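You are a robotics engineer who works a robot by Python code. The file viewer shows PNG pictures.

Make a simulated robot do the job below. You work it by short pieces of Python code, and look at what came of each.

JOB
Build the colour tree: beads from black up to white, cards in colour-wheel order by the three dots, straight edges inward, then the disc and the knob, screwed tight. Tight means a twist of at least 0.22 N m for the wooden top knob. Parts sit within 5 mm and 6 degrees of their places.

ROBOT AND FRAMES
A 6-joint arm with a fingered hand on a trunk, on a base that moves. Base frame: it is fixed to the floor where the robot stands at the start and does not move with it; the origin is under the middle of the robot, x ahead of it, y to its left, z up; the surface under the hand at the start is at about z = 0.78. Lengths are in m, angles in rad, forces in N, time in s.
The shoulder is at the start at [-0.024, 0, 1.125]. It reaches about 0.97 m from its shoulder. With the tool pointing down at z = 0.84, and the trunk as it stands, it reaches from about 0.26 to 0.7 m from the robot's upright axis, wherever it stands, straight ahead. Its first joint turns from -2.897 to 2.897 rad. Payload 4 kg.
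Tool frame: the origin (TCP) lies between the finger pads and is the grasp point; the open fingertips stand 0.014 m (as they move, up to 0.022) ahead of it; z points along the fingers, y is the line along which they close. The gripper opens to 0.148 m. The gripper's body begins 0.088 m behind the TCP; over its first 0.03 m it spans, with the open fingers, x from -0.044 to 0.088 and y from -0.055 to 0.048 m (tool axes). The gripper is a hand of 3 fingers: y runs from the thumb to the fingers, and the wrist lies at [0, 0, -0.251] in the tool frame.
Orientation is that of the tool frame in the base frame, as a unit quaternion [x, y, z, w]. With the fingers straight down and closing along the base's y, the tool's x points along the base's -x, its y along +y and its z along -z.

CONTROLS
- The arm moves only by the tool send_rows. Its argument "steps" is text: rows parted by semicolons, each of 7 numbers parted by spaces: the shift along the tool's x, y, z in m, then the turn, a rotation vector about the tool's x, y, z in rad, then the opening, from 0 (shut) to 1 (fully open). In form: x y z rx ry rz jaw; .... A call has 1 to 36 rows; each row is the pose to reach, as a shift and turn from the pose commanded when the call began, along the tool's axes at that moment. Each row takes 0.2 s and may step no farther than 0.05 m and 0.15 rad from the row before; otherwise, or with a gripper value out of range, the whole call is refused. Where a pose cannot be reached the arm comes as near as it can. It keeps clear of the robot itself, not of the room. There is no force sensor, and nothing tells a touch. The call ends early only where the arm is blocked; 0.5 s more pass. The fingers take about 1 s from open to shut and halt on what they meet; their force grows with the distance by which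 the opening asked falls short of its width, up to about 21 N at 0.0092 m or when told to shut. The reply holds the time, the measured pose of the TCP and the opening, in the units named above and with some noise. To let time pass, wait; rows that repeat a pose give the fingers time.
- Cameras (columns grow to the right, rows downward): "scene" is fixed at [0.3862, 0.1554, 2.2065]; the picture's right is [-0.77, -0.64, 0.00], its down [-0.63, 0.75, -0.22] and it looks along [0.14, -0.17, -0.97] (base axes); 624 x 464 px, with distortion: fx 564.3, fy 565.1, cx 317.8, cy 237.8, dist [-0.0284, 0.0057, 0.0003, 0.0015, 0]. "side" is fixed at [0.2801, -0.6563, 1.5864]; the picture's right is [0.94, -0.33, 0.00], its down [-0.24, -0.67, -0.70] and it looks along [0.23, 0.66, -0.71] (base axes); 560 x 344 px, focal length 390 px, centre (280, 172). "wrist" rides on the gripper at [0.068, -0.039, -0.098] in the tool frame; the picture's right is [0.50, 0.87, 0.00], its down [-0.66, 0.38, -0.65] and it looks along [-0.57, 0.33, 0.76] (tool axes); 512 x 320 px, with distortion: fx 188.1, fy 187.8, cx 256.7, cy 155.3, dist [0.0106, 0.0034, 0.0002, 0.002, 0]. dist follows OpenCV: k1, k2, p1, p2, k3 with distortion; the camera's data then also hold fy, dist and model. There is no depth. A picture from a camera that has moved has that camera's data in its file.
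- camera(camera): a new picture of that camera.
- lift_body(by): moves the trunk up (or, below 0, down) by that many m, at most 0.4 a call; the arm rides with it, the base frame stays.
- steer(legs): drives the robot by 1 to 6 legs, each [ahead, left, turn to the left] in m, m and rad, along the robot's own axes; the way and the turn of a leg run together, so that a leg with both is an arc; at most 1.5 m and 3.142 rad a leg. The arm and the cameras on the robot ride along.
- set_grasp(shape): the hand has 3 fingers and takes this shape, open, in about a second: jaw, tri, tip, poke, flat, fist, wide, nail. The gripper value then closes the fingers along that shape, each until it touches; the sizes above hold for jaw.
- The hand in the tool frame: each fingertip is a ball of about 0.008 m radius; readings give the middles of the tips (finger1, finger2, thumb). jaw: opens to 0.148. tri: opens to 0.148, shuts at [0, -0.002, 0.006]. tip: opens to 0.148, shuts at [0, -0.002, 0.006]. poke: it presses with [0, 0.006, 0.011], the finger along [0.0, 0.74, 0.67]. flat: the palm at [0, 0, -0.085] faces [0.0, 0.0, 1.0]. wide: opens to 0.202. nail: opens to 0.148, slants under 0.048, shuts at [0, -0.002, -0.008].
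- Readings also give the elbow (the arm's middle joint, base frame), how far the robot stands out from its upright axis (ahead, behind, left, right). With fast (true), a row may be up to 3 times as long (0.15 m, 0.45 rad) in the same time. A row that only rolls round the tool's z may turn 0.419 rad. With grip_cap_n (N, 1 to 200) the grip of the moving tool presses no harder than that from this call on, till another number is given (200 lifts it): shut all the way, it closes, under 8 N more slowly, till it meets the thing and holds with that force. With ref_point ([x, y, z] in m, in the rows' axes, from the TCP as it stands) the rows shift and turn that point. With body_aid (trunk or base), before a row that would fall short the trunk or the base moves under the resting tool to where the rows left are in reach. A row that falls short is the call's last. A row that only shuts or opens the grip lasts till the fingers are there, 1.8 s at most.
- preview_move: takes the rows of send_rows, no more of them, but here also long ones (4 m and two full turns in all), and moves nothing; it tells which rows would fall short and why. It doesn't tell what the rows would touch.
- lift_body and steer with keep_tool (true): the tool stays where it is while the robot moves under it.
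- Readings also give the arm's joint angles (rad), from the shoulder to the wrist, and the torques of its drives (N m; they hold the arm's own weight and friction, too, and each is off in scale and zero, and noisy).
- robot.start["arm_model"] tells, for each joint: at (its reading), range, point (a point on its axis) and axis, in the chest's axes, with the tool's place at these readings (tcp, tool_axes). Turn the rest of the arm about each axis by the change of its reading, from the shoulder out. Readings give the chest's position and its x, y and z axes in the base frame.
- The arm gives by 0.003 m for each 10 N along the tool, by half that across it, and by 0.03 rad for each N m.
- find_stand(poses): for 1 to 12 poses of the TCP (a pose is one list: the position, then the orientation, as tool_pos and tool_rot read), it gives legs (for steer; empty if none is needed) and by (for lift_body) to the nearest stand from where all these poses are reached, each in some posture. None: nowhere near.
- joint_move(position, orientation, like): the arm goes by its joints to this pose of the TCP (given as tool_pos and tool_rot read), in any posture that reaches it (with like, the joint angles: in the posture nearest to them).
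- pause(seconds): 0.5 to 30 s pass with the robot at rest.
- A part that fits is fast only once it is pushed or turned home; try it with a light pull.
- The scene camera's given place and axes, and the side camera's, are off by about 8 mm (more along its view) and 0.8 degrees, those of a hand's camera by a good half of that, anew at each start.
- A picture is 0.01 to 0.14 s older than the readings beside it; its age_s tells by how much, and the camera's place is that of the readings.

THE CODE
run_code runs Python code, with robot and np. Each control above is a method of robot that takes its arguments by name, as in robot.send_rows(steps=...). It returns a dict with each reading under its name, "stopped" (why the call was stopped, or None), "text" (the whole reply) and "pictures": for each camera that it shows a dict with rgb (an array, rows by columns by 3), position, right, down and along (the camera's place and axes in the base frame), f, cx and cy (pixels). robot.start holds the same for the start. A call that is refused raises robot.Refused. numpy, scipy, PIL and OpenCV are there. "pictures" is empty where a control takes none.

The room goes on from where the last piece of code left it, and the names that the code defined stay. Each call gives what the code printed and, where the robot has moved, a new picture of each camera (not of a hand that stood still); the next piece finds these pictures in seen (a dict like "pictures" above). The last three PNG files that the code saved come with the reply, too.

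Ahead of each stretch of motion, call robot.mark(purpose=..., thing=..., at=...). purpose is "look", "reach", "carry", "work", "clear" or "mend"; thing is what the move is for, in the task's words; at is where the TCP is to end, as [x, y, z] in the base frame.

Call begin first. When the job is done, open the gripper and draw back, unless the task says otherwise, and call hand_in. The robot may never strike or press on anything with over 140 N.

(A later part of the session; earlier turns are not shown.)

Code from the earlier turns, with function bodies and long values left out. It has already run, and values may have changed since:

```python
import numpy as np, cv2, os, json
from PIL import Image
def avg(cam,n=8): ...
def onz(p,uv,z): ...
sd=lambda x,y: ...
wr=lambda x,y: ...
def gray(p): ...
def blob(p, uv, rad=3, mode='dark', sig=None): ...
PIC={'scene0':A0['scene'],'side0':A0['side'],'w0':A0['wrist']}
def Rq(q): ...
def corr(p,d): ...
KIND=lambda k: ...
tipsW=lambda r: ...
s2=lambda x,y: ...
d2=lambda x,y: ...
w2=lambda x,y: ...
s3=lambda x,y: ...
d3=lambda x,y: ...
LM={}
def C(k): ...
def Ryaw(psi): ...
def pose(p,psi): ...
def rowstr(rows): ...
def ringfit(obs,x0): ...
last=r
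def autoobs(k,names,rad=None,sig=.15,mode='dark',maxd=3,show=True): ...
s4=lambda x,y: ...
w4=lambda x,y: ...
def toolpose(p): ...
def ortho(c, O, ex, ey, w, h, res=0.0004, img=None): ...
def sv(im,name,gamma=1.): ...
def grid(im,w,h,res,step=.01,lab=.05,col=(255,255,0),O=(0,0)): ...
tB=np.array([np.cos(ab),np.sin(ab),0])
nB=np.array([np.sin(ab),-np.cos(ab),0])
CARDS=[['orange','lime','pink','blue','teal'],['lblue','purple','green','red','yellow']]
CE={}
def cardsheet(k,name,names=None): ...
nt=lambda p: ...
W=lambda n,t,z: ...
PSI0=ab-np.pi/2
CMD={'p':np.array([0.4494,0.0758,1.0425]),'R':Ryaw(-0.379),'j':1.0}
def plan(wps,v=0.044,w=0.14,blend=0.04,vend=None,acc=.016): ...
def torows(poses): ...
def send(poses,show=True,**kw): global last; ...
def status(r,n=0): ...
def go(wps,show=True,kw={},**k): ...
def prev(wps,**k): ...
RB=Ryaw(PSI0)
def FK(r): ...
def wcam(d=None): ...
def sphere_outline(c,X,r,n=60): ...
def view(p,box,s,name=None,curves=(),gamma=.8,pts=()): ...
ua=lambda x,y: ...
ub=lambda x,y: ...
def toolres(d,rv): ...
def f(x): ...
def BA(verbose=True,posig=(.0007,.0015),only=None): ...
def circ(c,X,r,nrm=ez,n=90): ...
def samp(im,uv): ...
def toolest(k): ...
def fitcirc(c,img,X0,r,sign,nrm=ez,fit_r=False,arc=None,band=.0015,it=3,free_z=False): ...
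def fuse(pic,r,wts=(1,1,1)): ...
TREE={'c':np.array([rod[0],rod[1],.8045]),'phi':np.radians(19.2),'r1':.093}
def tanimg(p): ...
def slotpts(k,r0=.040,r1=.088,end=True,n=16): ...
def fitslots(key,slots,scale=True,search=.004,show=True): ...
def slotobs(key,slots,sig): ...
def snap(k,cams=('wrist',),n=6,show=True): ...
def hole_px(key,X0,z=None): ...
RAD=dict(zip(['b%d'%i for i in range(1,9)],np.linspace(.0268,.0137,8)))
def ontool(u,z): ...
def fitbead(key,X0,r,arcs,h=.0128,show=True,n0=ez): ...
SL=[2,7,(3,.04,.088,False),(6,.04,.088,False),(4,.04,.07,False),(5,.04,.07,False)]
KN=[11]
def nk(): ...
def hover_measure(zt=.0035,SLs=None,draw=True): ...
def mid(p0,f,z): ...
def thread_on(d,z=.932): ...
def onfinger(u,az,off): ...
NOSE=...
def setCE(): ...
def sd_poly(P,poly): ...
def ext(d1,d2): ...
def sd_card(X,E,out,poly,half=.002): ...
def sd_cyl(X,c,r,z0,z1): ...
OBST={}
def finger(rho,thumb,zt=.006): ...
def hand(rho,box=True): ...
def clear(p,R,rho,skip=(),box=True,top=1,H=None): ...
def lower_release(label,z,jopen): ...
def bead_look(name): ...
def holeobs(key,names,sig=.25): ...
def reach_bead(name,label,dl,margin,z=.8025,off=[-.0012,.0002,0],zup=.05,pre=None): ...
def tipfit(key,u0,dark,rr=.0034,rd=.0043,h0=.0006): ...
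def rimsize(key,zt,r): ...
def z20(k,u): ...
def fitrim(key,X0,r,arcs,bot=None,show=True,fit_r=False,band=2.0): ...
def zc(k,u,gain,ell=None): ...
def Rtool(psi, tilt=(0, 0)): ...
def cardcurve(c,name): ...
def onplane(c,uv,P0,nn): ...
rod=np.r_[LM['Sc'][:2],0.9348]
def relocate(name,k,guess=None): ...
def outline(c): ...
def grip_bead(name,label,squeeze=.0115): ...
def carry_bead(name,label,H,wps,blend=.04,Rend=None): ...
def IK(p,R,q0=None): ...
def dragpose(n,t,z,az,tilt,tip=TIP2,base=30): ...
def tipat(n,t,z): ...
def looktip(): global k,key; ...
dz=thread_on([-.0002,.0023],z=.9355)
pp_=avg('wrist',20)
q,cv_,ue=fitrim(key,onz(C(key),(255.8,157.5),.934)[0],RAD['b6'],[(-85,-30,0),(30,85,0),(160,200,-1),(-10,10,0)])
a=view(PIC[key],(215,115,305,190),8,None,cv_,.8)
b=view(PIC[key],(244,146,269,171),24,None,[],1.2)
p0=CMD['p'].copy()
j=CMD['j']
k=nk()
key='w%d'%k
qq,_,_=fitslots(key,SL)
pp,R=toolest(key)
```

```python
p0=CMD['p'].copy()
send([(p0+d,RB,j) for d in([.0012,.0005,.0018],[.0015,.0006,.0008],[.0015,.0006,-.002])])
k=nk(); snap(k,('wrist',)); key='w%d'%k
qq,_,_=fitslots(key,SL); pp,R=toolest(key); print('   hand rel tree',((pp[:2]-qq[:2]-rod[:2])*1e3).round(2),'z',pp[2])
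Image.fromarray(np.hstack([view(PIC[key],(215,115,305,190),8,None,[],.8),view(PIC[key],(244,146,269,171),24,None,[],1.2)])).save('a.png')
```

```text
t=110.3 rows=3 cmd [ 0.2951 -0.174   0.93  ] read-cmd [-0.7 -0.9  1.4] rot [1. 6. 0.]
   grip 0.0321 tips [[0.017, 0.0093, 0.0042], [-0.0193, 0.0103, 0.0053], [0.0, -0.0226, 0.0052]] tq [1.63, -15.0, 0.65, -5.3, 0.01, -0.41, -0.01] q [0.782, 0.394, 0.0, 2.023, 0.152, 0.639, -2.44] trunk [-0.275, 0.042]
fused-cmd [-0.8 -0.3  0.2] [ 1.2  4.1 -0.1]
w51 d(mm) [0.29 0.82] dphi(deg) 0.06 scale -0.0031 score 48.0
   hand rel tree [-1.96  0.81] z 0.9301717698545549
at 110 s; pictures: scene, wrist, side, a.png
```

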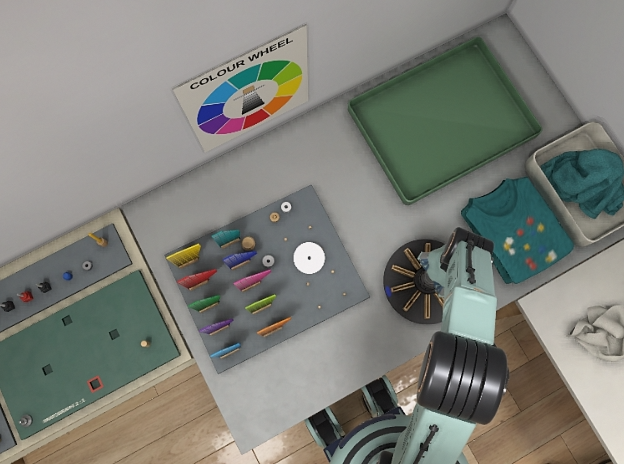

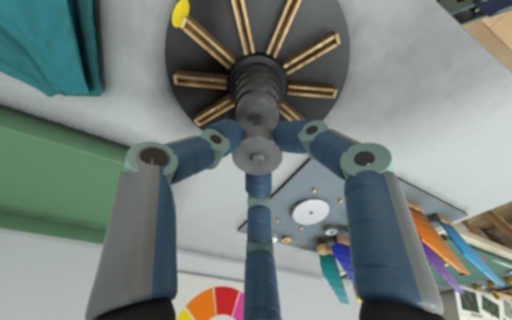

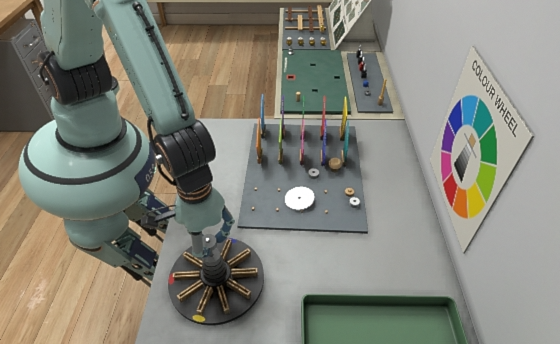

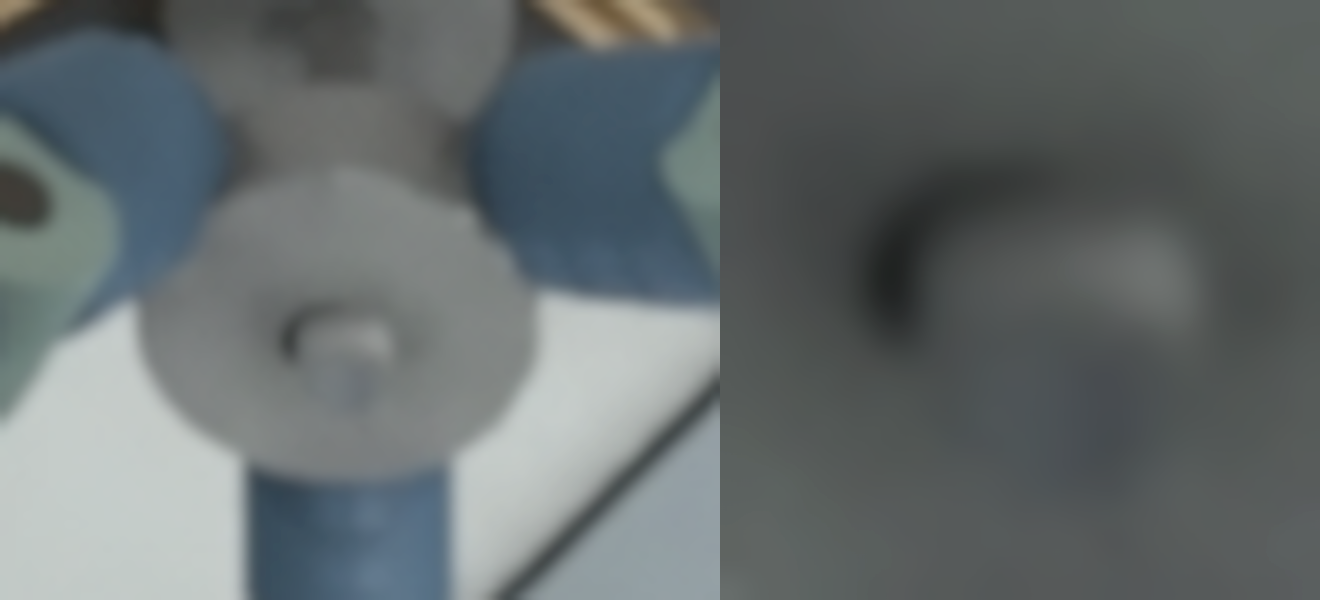

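```python
del OBST['b6']
for c_ in NOSE: w,z0,z1=NOSE[c_]; NOSE[c_]=(w-.0005,z0,z1)
print(nt(LM['b7']))
out=[]
for dl in range(-130,91,10):
  for tl,az in((0,0),(2,-90),(2,-45),(2,-20)):
    for offs in(0,.003):
        a=np.radians(az or -60); dv=np.cos(a)*nB+np.sin(a)*tB
        R=Rtool(PSI0+np.radians(dl),(np.radians(tl)*np.cos(a),np.radians(tl)*np.sin(a))); p=np.r_[LM['b7'][:2],.8043+.022*np.sin(np.radians(tl))]+offs*dv
        out.append((min(clear(p,R,RAD['b7']+.009+o,['b7','board'])[0] for o in(0,.006)),dl,tl,az,offs))
for tl in(0,2):
    for offs in(0,.003): print(tl,offs,sorted([o for o in out if o[2]==tl and o[4]==offs])[::-1][:3])
ims=[]
for k_ in('w3','w2'):
    c=C(k_); ims.append(view(PIC[k_],(400,0,512,130),6,None,[np.nan_to_num(cardcurve(c,'pink')).clip(-2000,2000)],.7))
Image.fromarray(np.hstack(ims)).save('a.png')
cardsheet('w1','b.png',[CARDS[0]])
```

```text
[0.561  0.2944 0.8003]
0 0 [((2.7, 'lime', 'cam'), -40, 0, 0, 0), ((1.8, 'pink', 'palm'), 50, 0, 0, 0), ((0.3, 'pink', 'palm'), -70, 0, 0, 0)]
0 0.003 [((4.5, 'lime', 'cam'), -40, 0, 0, 0.003), ((2.2, 'lime', 'cam'), -50, 0, 0, 0.003), ((1.9, 'blue', 'F2'), 50, 0, 0, 0.003)]
2 0 [((5.0, 'pink', 'F1'), -40, 2, -45, 0), ((3.9, 'pink', 'F1'), -40, 2, -90, 0), ((3.8, 'blue', 'palm'), -40, 2, -20, 0)]
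2 0.003 [((6.4, 'blue', 'palm'), -40, 2, -45, 0.003), ((5.4, 'pink', 'palm'), 60, 2, -20, 0.003), ((4.8, 'pink', 'palm'), 60, 2, -45, 0.003)]
at 110 s; pictures: a.png, b.png
```

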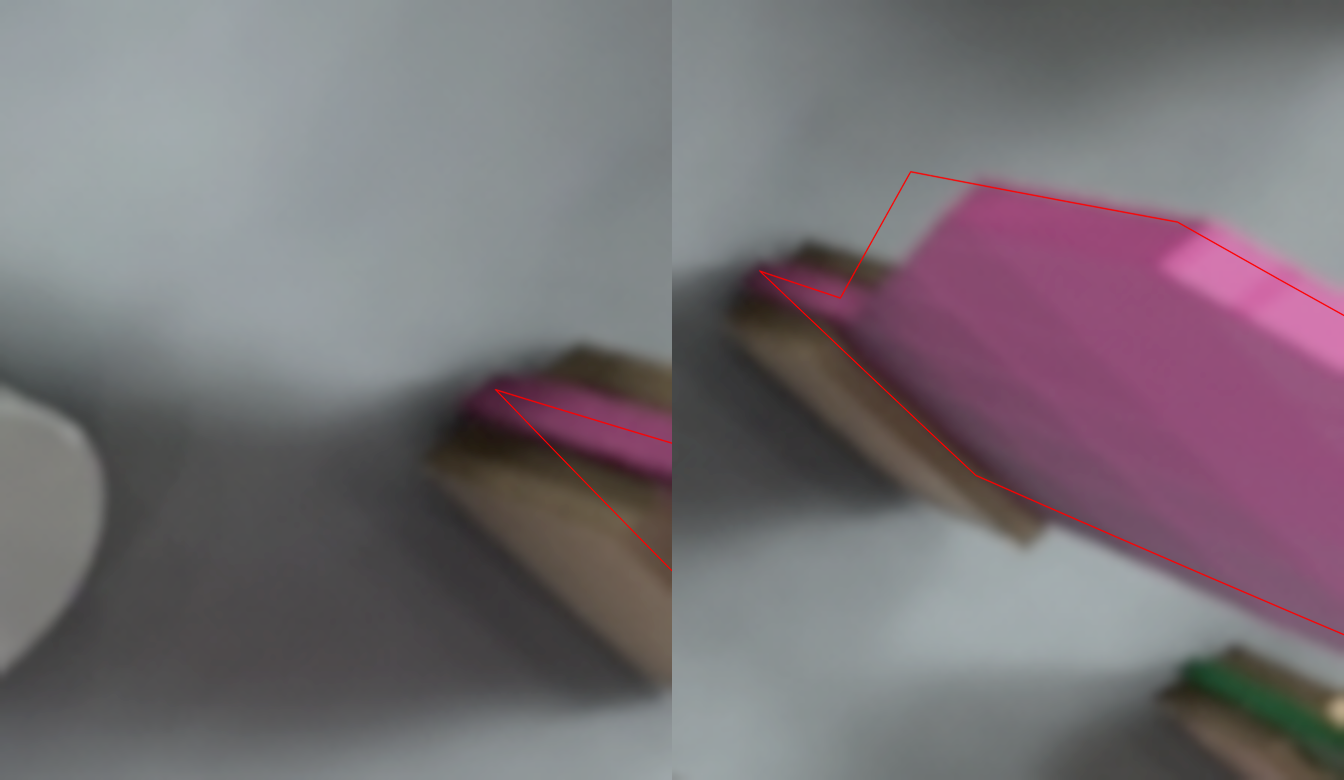

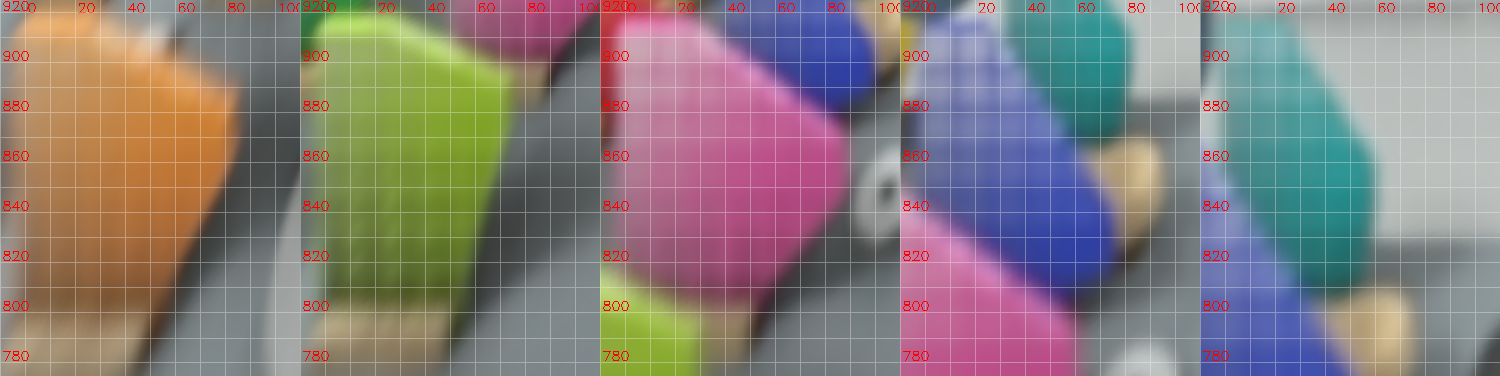

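```python
out=[]
for dl in(-50,-45,-40,-35,45,50,55,60):
    for az in(-90,-70,-50):
        a=np.radians(az); dv=np.cos(a)*nB+np.sin(a)*tB; R=Ryaw(PSI0+np.radians(dl)); p=np.r_[LM['b7'][:2],.8043]+.006*dv
        out.append((min(clear(p,R,rho,['b7','board'])[0] for rho in(.025,.035)),dl,az))
out=sorted(out)[::-1]; print(out[:4])
_,dl,az=out[0]; a=np.radians(az); dv=np.cos(a)*nB+np.sin(a)*tB
R7_=Ryaw(PSI0+np.radians(dl)); g7=np.r_[LM['b7'][:2],.803]+.006*dv+[.0012,.0005,0]; jo=.0525/.148
lower_release('sixth bead',.892,.34)
p0=CMD['p'].copy()
robot.mark(purpose='reach',thing='seventh bead',at=list(g7))
wps=[(p0+[.004,0,.04],RB,.36),(p0+[.07,.012,.045],RB,None),(g7-.06*tB+[0,0,.095],R7_,jo),(g7-.002*tB+[0,0,.022],R7_,jo,.025)]
ps=plan(wps,blend=[.02,.03,.04]); cl=[clear(p,R,j*.074+.009,['b7'])[0] for p,R,j in ps[-6:]]; print('clearance',cl)
assert min(cl)[0]>4
send(ps)
key,X,p=bead_look('b7'); print(nt(X),nt(p))
```

```text
[((6.2, 'blue', 'palm'), -40, -50), ((4.8, 'pink', 'F1'), -40, -70), ((4.2, 'lime', 'cam'), -45, -70), ((3.8, 'pink', 'palm'), 55, -70)]
t=111.4 rows=3 cmd [ 0.2951 -0.174   0.892 ] read-cmd [-0.5  0.5  1.2] rot [3. 5. 0.]
   grip 0.0314 tips [[0.0168, 0.007, 0.0023], [-0.0182, 0.0096, 0.0041], [-0.0001, -0.0201, 0.0042]] tq [1.93, -15.34, 0.58, -4.44, 0.07, -0.03, -0.03] q [0.773, 0.473, 0.0, 2.035, 0.173, 0.548, -2.456] trunk [-0.275, 0.042]
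clearance [(47.6, 'pink', 'F1'), (30.1, 'pink', 'F1'), (16.8, 'pink', 'F1'), (9.3, 'pink', 'F1'), (7.5, 'pink', 'F1'), (7.5, 'pink', 'F1')]
t=116.1 rows=15 cmd [0.634  0.0385 0.825 ] read-cmd [-0.2 -2.1  1.7] rot [ 1. -3. -1.]
   grip 0.0532 tips [[0.0286, 0.0172, 0.006], [-0.0291, 0.017, 0.0062], [0.001, -0.0352, 0.0062]] tq [0.45, -20.23, 0.62, -5.12, 0.11, -0.19, 0.0] q [-0.024, 0.766, 0.0, 1.597, -0.005, 0.646, -0.813] trunk [-0.275, 0.042]
fused-cmd [-0.9 -2.   0.2] [ 0.7 -1.3  0.3]
bead - hand (world mm) [ -0.61   7.48 -24.92] r 0.004201036805747101  bead-LM [ 0.56 -1.62  0.  ]
[0.5621 0.2931 0.8003] [0.5657 0.2865 0.8252]
at 116 s; pictures: scene, wrist, side
```

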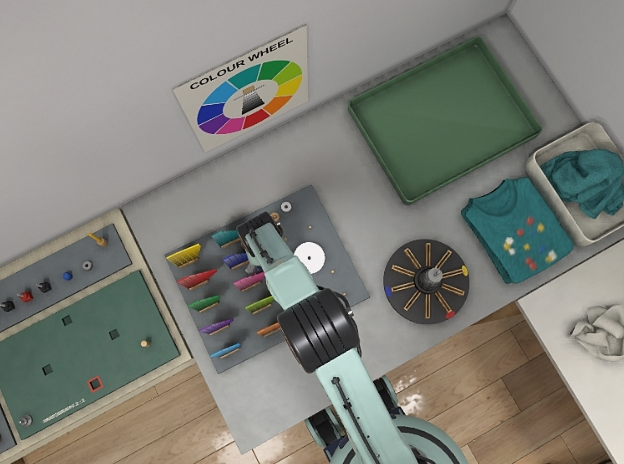

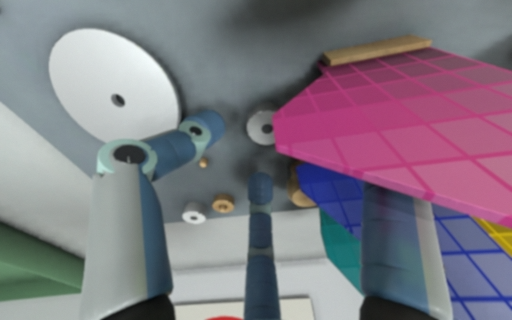

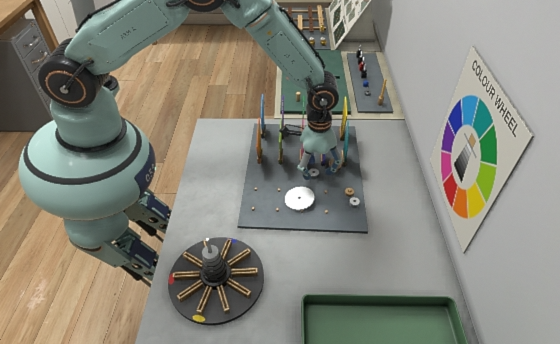

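```python
KB7=key
tq0=np.array(last['joint torques'])
tg=CMD['p']+.0025*tB-.0003*nB; tg[2]=.803
go([(tg,None,None,.012)]); dT=np.array(last['joint torques'])-tq0; print(dT)
assert dT[1]<2
tq0=np.array(last['joint torques'])
send([(CMD['p'],CMD['R'],(2*RAD['b7']-.0115)/.148)]); print(np.array(last['joint torques'])-tq0,'asked',CMD['j']*.148)
k=nk(); snap(k,('wrist','side'))
view(PIC['side%d'%k],(290,140,345,195),12,'a.png',[],.7)
```

```text
t=116.7 rows=2 cmd [0.6347 0.0409 0.803 ] read-cmd [-1.5 -1.3  0.6] rot [ 1. -3. -1.]
   grip 0.0533 tips [[0.0286, 0.0172, 0.006], [-0.0291, 0.017, 0.0062], [0.001, -0.0352, 0.0062]] tq [0.29, -19.39, 0.7, -4.16, -0.01, 0.04, 0.02] q [-0.03, 0.806, 0.0, 1.59, -0.005, 0.611, -0.808] trunk [-0.275, 0.042]
[-0.16  0.84  0.08  0.96 -0.12  0.23  0.02]
t=117.7 rows=1 cmd [0.6347 0.0409 0.803 ] read-cmd [-2.  -1.4  1.2] rot [ 1. -3. -1.]
   grip 0.0298 tips [[0.0164, 0.0104, 0.004], [-0.0157, 0.0092, 0.0041], [0.0002, -0.0209, 0.0054]] tq [0.2, -20.08, 0.59, -5.43, 0.06, -0.04, -0.01] q [-0.03, 0.806, 0.0, 1.592, -0.005, 0.609, -0.81] trunk [-0.275, 0.042]
[-0.09 -0.69 -0.11 -1.27  0.07 -0.08 -0.03] asked 0.019099999999999995
fused-cmd [-2.  -0.8  0.2] [ 0.5 -1.4  1.6]
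at 118 s; pictures: scene, wrist, side, a.png
```

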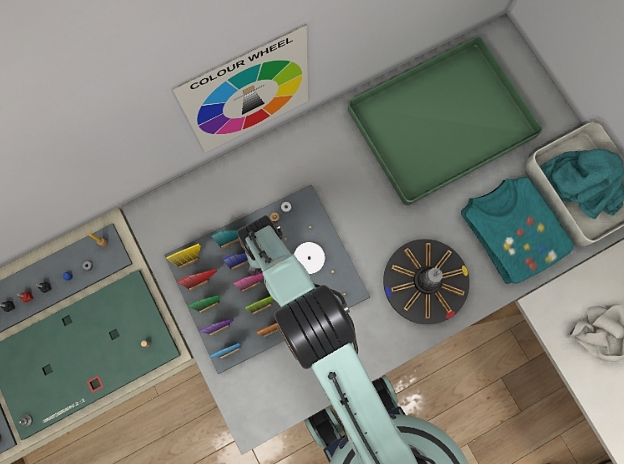

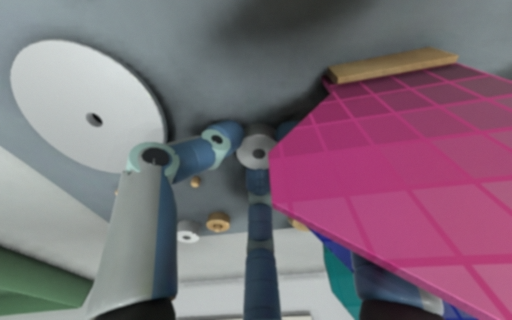

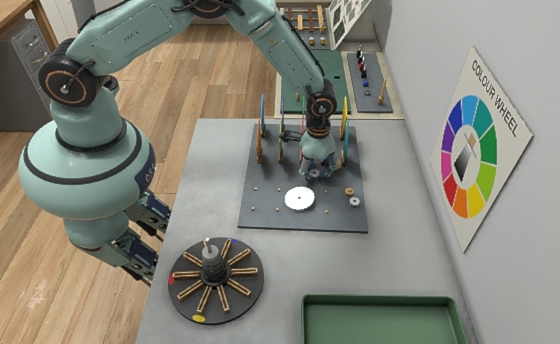

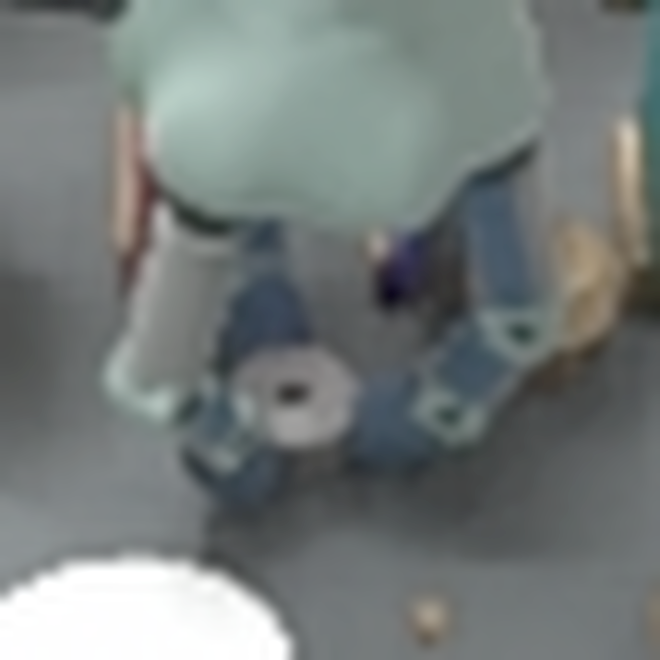

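```python
key='w%d'%k; p,R=toolest(key); u=blob(PIC[key],(259,153.5),6); H=R.T@(onz(C(key),u,LM['b7'][2])[0]-p); print(u,H)
p0=CMD['p'].copy()
carry_bead('b7','seventh bead',H,[(p0+[0,0,.035]-.005*tB,None,None),(p0-.07*tB+[0,0,.12],None,None),(mid(p0,.7,1.0),RB,None)],blend=[.02,.05,.08,.03])
Hw,Hs=hover_measure(H[2]); key='w%d'%KN[0]
q,cv_,ue=fitrim(key,Hw+rod,RAD['b7'],[(-85,-45,0),(45,85,0),(160,200,-1)])
view(PIC[key],(215,110,305,190),7,'b.png',cv_,.7)
```

```text
[259.2391 153.0659] [-0.0005  0.0003  0.0029]
clearance (9.3, 'pink', 'F1')
t=122.0 rows=15 cmd [ 0.2963 -0.1753  0.954 ] read-cmd [-0.5 -0.4  0. ] rot [-2.  0.  0.]
   grip 0.0298 tips [[0.0167, 0.0088, 0.0049], [-0.015, 0.0092, 0.004], [-0.0002, -0.0212, 0.0056]] tq [1.53, -14.75, 0.59, -5.31, 0.0, -0.23, 0.06] q [0.787, 0.349, 0.0, 2.009, 0.148, 0.691, -2.436] trunk [-0.275, 0.042]
fused-cmd [-0.6 -0.2 -0.5] [-2.9 -1.4  0.2]
w54 d(mm) [0.24 0.38] dphi(deg) 0.14 scale -0.0017 score 46.2
hole px [258.76 152.88] r 4.17 hand [-0.52  0.07 18.74] | hole-rod wrist [-0.07 -0.25 15.84]  side [-1.39 -0.43 17.39] side px res [ 0.11 -0.42]
w54 centre-rod [ 1.14  0.03 14.46] tilt deg [-0. -1.] +- [1.4 1.9] rms 0.42
at 122 s; pictures: scene, wrist, side, a.png, b.png
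```

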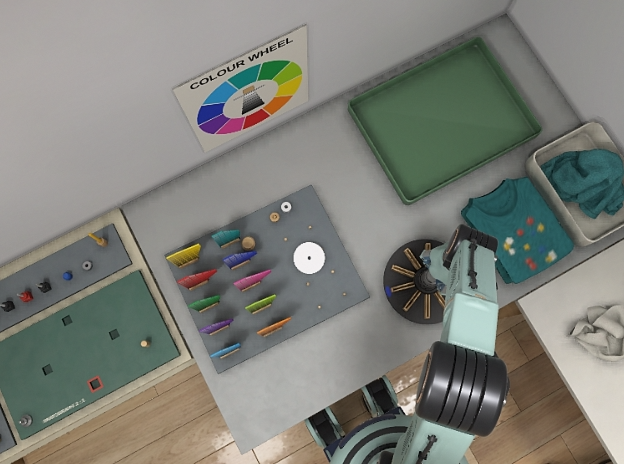

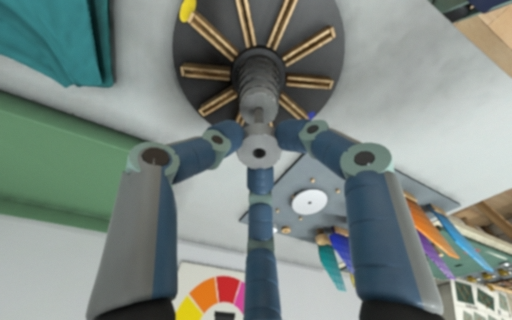

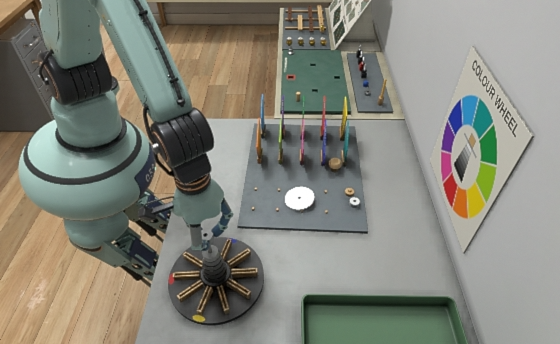

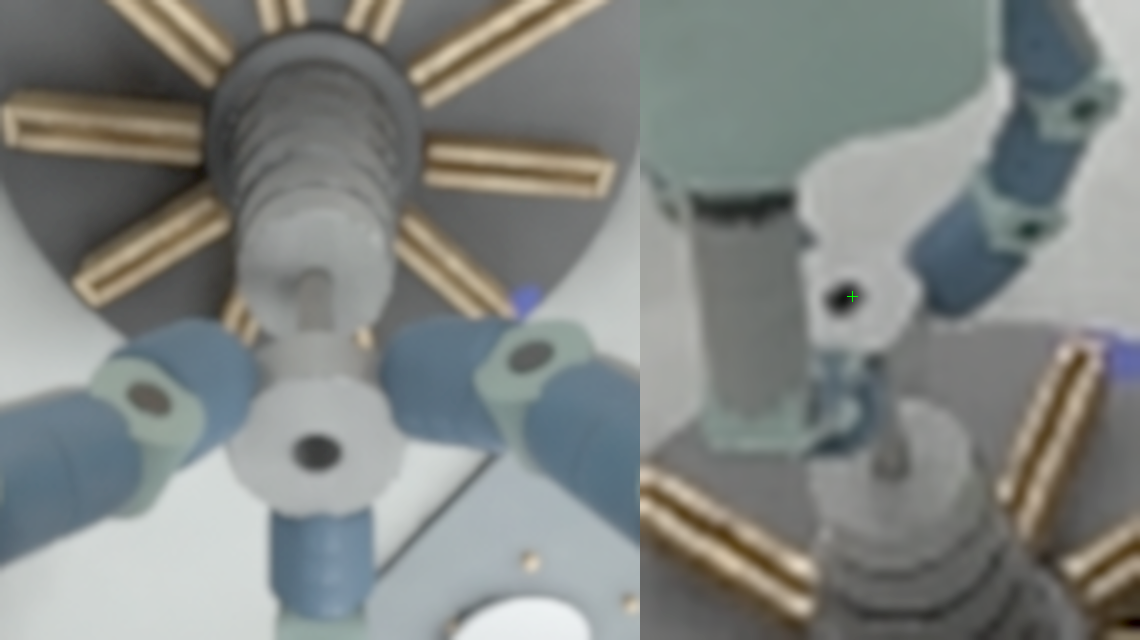

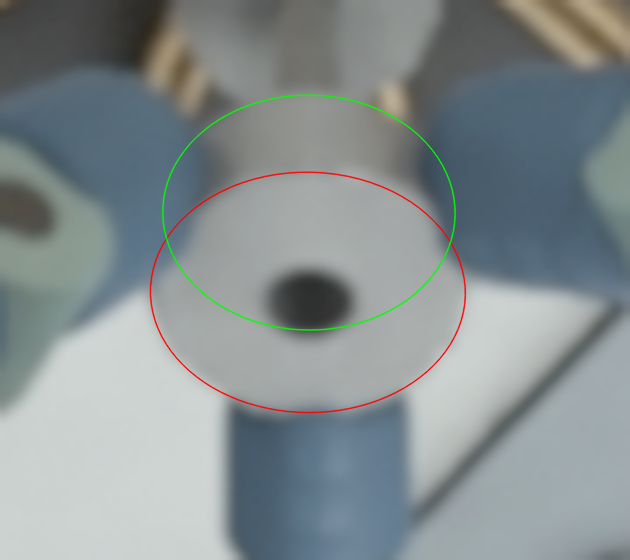

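```python
dz=thread_on([.0008,.0004],z=.9325); print(dz); key='w%d'%KN[0]
```

```text
t=123.0 rows=3 cmd [ 0.2971 -0.1749  0.9325] read-cmd [ 0.2 -0.   0.4] rot [-0. -2.  0.]
   grip 0.0298 tips [[0.0167, 0.0088, 0.0049], [-0.0147, 0.0088, 0.0042], [-0.0002, -0.0212, 0.0056]] tq [1.87, -14.98, 0.57, -5.04, 0.06, -0.2, -0.01] q [0.78, 0.391, 0.0, 2.021, 0.157, 0.641, -2.44] trunk [-0.275, 0.042]
fused-cmd [ 0.2  0.3 -0.5] [-0.4 -1.  -0.5]
w55 d(mm) [0.58 0.94] dphi(deg) 0.06 scale -0.0015 score 49.8
   hand rel tree [0.79 0.47] z 0.9319544154379095
-0.0005455845620905286
at 123 s; pictures: scene, wrist, side, a.png
```

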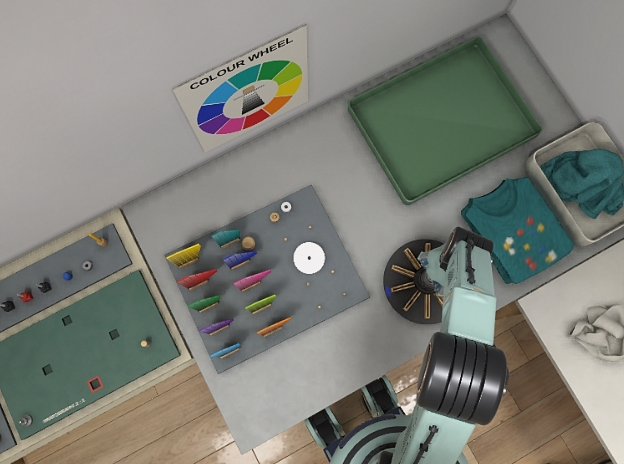

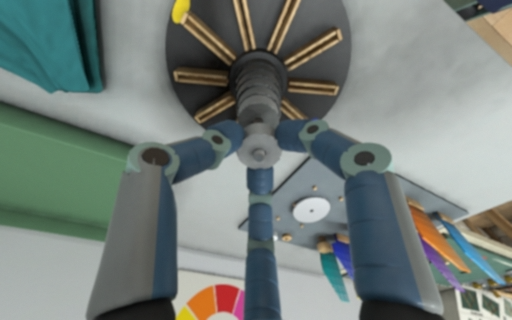

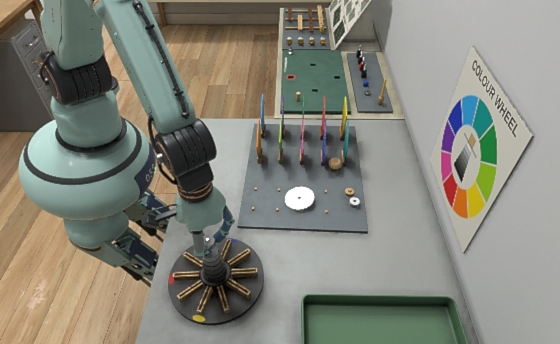

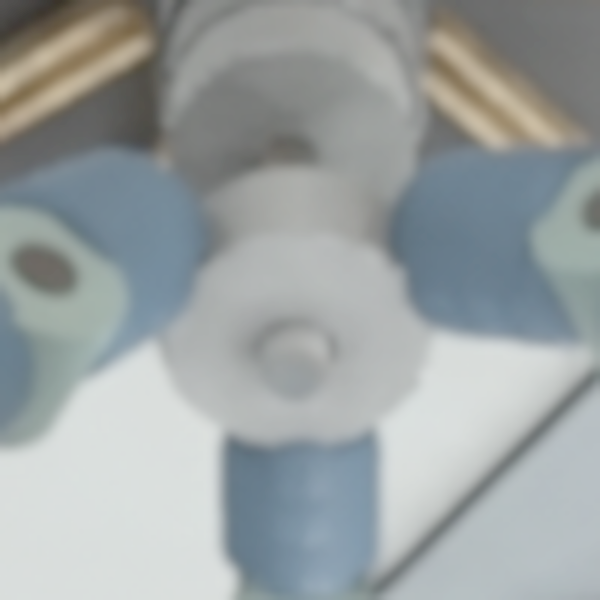

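```python
lower_release('seventh bead',.9075,.31); del OBST['b7']
reach_bead('b8','white bead',15,.016,z=.8027,off=[-.0012,-.0008,0],zup=.035)
key,X,p=bead_look('b8'); print(p)
```

```text
t=123.9 rows=2 cmd [ 0.2971 -0.1749  0.9075] read-cmd [-0.3 -0.5 -0.4] rot [-2.  0.  0.]
   grip 0.0296 tips [[0.0167, 0.0088, 0.0049], [-0.0147, 0.0088, 0.0042], [-0.0002, -0.0212, 0.0056]] tq [1.65, -15.02, 0.68, -4.52, -0.05, -0.18, 0.06] q [0.775, 0.443, 0.0, 2.028, 0.171, 0.579, -2.452] trunk [-0.275, 0.042]
clearance (-0.2, 'board', 'T')
t=128.4 rows=15 cmd [ 0.6918 -0.0902  0.8027] read-cmd [-0.3 -0.4  1. ] rot [-0. -2. -3.]
   grip 0.0435 tips [[0.0263, 0.016, 0.0061], [-0.0251, 0.0144, 0.0066], [-0.0005, -0.0289, 0.006]] tq [0.22, -22.0, 0.63, -6.13, -0.05, -0.22, 0.03] q [0.126, 1.056, 0.0, 1.023, 0.019, 0.93, -1.934] trunk [-0.275, 0.042]
fused-cmd [-0.7 -0.7  0.9] [-1.4 -0.6 -2.7]
bead - hand (world mm) [-0.6   0.45 -3.07] r 0.004052018173022736  bead-LM [-0.05  0.51  0.  ]
[ 0.6911 -0.0909  0.8036]
at 128 s; pictures: scene, wrist, side
```

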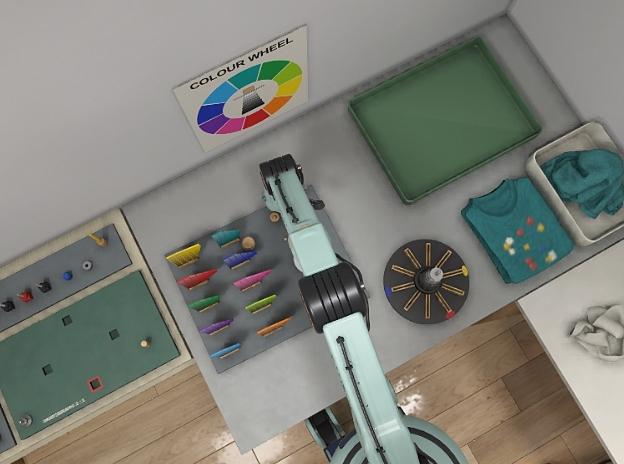

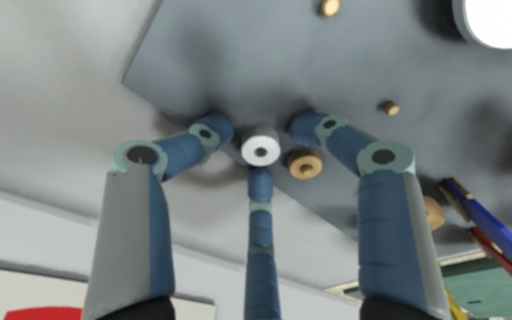

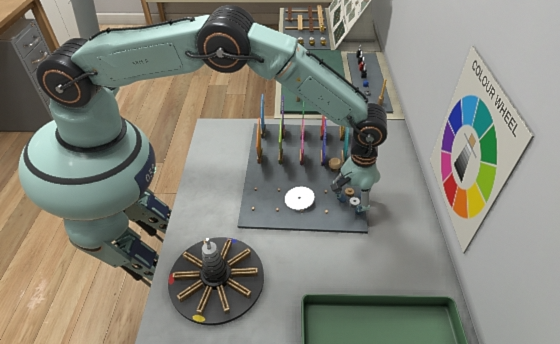

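```python
import inspect
H=grip_bead('b8','white bead')
print(last['grip_width'])
p0=CMD['p'].copy()
carry_bead('b8','white bead',H,[(p0+[0,0,.07],None,None),(mid(p0,.7,1.0),RB,None)],blend=[.05,.08,.03])
Hw,Hs=hover_measure(H[2])
```

```text
t=129.1 rows=1 cmd [ 0.6918 -0.0902  0.8027] read-cmd [-0.3 -0.4  0.8] rot [-2. -2. -3.]
   grip 0.0231 tips [[0.0163, 0.0088, 0.0047], [-0.0169, 0.0091, 0.0048], [-0.0003, -0.0179, 0.0057]] tq [0.26, -22.02, 0.65, -5.97, 0.25, -0.03, 0.0] q [0.126, 1.056, 0.0, 1.025, 0.019, 0.929, -1.932] trunk [-0.275, 0.042]
w57 gripped: hole px [260.77 153.34] in tool [-0.02  1.16  2.64] dT [ 0.04 -0.02  0.02  0.16  0.3   0.19 -0.03] asked 0.0155
0.0231
clearance (16.1, 'tan', 'F1')
t=133.4 rows=15 cmd [ 0.2964 -0.1763  0.954 ] read-cmd [ 0.  -1.4  0.3] rot [-2.  2.  0.]
   grip 0.0234 tips [[0.0149, 0.009, 0.0051], [-0.0144, 0.009, 0.0049], [-0.0001, -0.0169, 0.0054]] tq [1.97, -14.95, 0.73, -5.34, 0.04, -0.21, 0.0] q [0.787, 0.353, 0.0, 2.002, 0.141, 0.7, -2.431] trunk [-0.275, 0.042]
fused-cmd [-0.7 -0.8 -0.6] [-0.7  3.6  0.5]
w58 d(mm) [0.14 0.36] dphi(deg) 0.08 scale -0.0055 score 44.7
hole px [260.32 154.61] r 4.11 hand [-0.43 -1.56 18.58] | hole-rod wrist [ 1.19 -0.66 15.93]  side [ 0.13 -0.82 17.18] side px res [ 0.06 -0.22]
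at 133 s; pictures: scene, wrist, side, a.png
```

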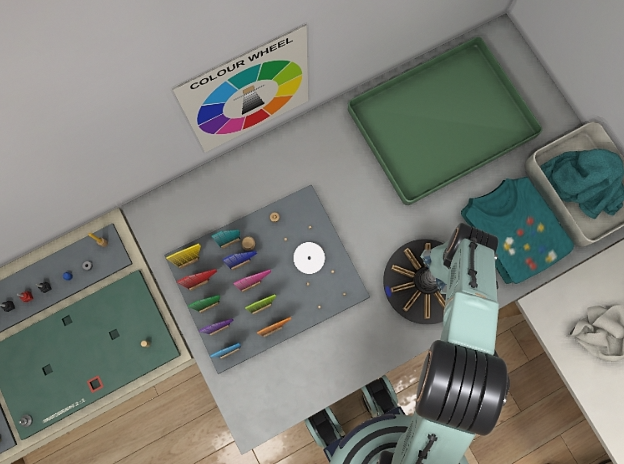

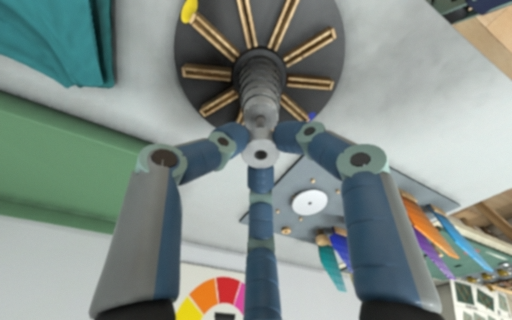

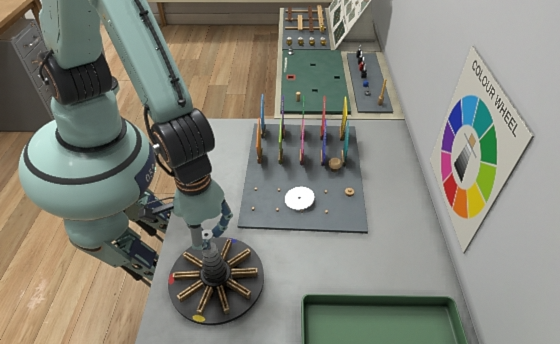

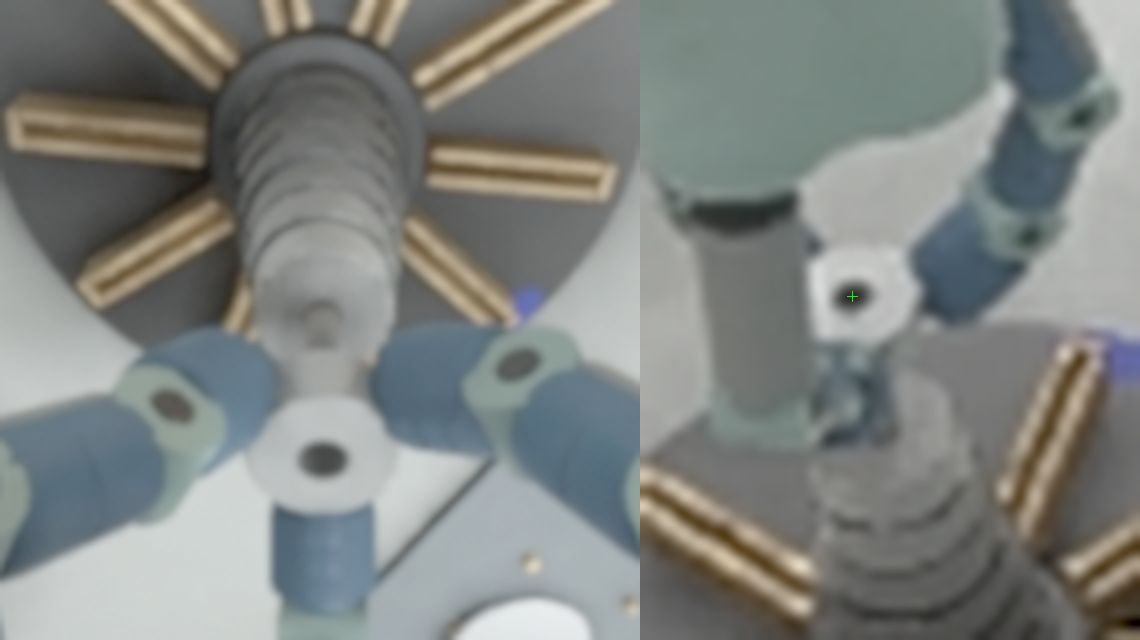

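```python
dz=thread_on([-.0008,.00075],z=.9325); print(dz)
```

```text
t=134.5 rows=3 cmd [ 0.2956 -0.1755  0.9325] read-cmd [-1.1 -0.8 -0.9] rot [-2.  2.  0.]
   grip 0.0224 tips [[0.0149, 0.009, 0.0051], [-0.0162, 0.0087, 0.0052], [-0.0001, -0.0169, 0.0054]] tq [2.58, -14.99, 0.73, -4.64, -0.12, -0.03, -0.01] q [0.784, 0.391, 0.0, 2.018, 0.152, 0.642, -2.442] trunk [-0.275, 0.042]
fused-cmd [-0.8 -0.7 -0.6] [-1.5  2.3  0.2]
w59 d(mm) [0.   0.43] dphi(deg) 0.06 scale -0.0042 score 49.5
   hand rel tree [-1.17 -0.68] z 0.9319105952764855
-0.0005894047235145417
at 134 s; pictures: scene, wrist, side, a.png
```

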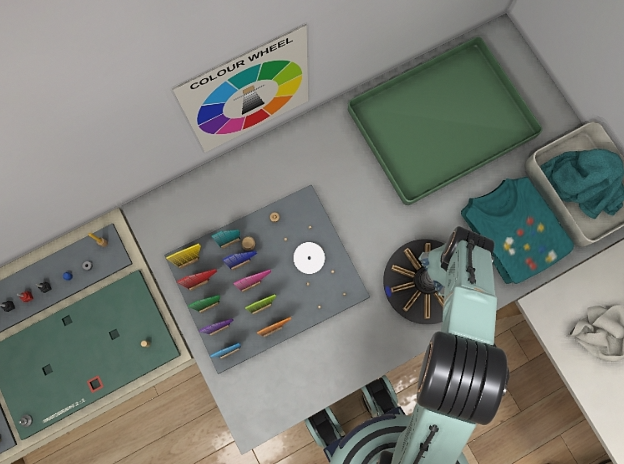

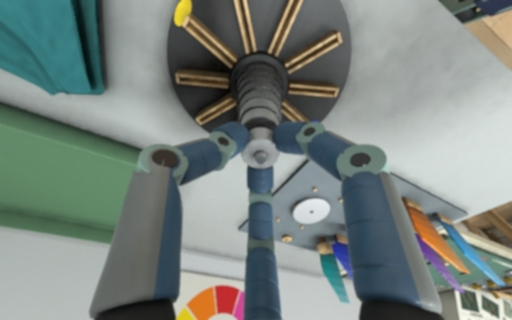

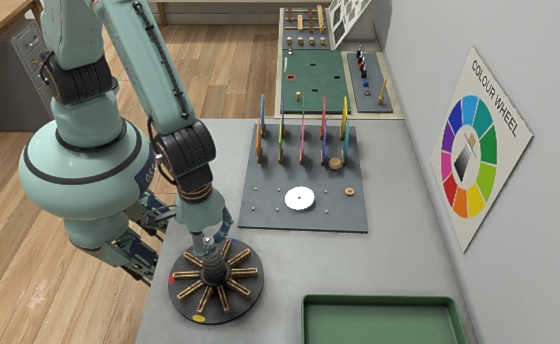

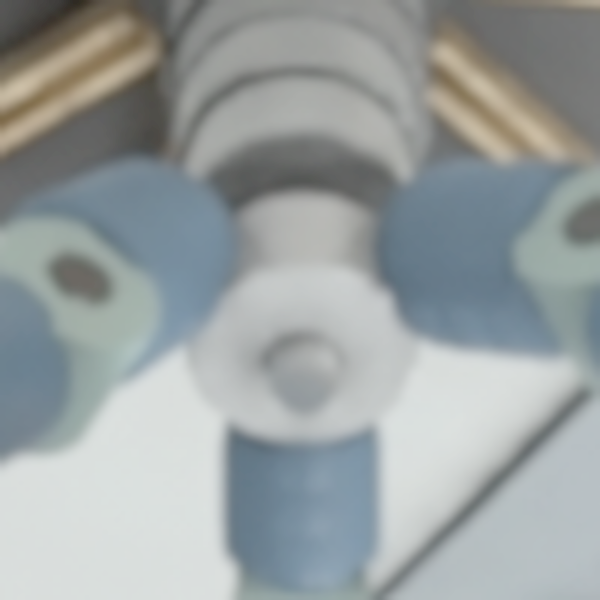

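```python
tg=CMD['p'].copy()+[.0004,.0001,0]; tg[2]=.9205
robot.mark(purpose='carry',thing='white bead',at=list(tg))
go([(tg,None,None,.022)])
robot.mark(purpose='clear',thing='white bead',at=list(tg))
send([(tg,CMD['R'],.29)])
OBST.pop('b8',None)
k=nk(); snap(k,('wrist','side','scene')); print(k)
a=view(PIC['w%d'%k],(180,40,340,200),4,None,[],.6); b=view(PIC['side%d'%k],(185,220,235,284),10,None,[],.7)
Image.fromarray(np.hstack([a,b])).save('a.png')
print(CE,NOSE,TREE,SL)
```

```text
t=135.2 rows=2 cmd [ 0.296  -0.1754  0.9205] read-cmd [-1.3 -1.3  1.1] rot [-2.  2.  0.]
   grip 0.0224 tips [[0.0149, 0.009, 0.0051], [-0.0162, 0.0087, 0.0052], [-0.0001, -0.0169, 0.0054]] tq [1.54, -13.08, 0.58, -4.22, 0.0, -0.18, -0.03] q [0.78, 0.415, 0.0, 2.021, 0.157, 0.616, -2.445] trunk [-0.275, 0.042]
t=136.3 rows=1 cmd [ 0.296  -0.1754  0.9205] read-cmd [-0.7 -1.2 -0.7] rot [-2.  2.  0.]
   grip 0.0428 tips [[0.0254, 0.0153, 0.0067], [-0.0264, 0.0142, 0.0055], [0.0005, -0.0299, 0.0055]] tq [1.72, -15.1, 0.62, -5.35, -0.01, -0.15, 0.02] q [0.78, 0.417, 0.0, 2.023, 0.157, 0.614, -2.445] trunk [-0.275, 0.042]
fused-cmd [-1.1 -0.8 -1. ] [-0.7  3.1  0.9]
60
{'orange': array([0.5217, 0.1929, 0.    ]), 'lime': array([0.5786, 0.1684, 0.    ]), 'pink': array([0.6356, 0.1438, 0.    ]), 'blue': array([0.6925, 0.1193, 0.    ]), 'teal': array([0.7495, 0.0948, 0.    ]), 'lblue': array([0.5666, 0.2987, 0.    ]), 'purple': array([0.6236, 0.2742, 0.    ]), 'green': array([0.6805, 0.2496, 0.    ]), 'red': array([0.7375, 0.2251, 0.    ]), 'yellow': array([0.7944, 0.2006, 0.    ])} {'orange': (0.083, 0.861, 0.883), 'lime': (0.072, 0.871, 0.893), 'pink': (0.088, 0.841, 0.866), 'blue': (0.075, 0.816, 0.838), 'teal': (0.061, 0.836, 0.858), 'lblue': (0.064, 0.861, 0.883), 'purple': (0.071, 0.826, 0.848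), 'green': (0.067, 0.841, 0.866), 'red': (0.08499999999999999, 0.831, 0.856), 'yellow': (0.079, 0.886, 0.903)} {'c': array([ 0.296 , -0.1759,  0.807 ]), 'phi': np.float64(0.3368083167592161), 'r1': 0.093} [2, 7, (3, 0.04, 0.088, False), (6, 0.04, 0.088, False), (4, 0.04, 0.07, False), (5, 0.04, 0.07, False)]
at 136 s; pictures: scene, wrist, side, a.png
```

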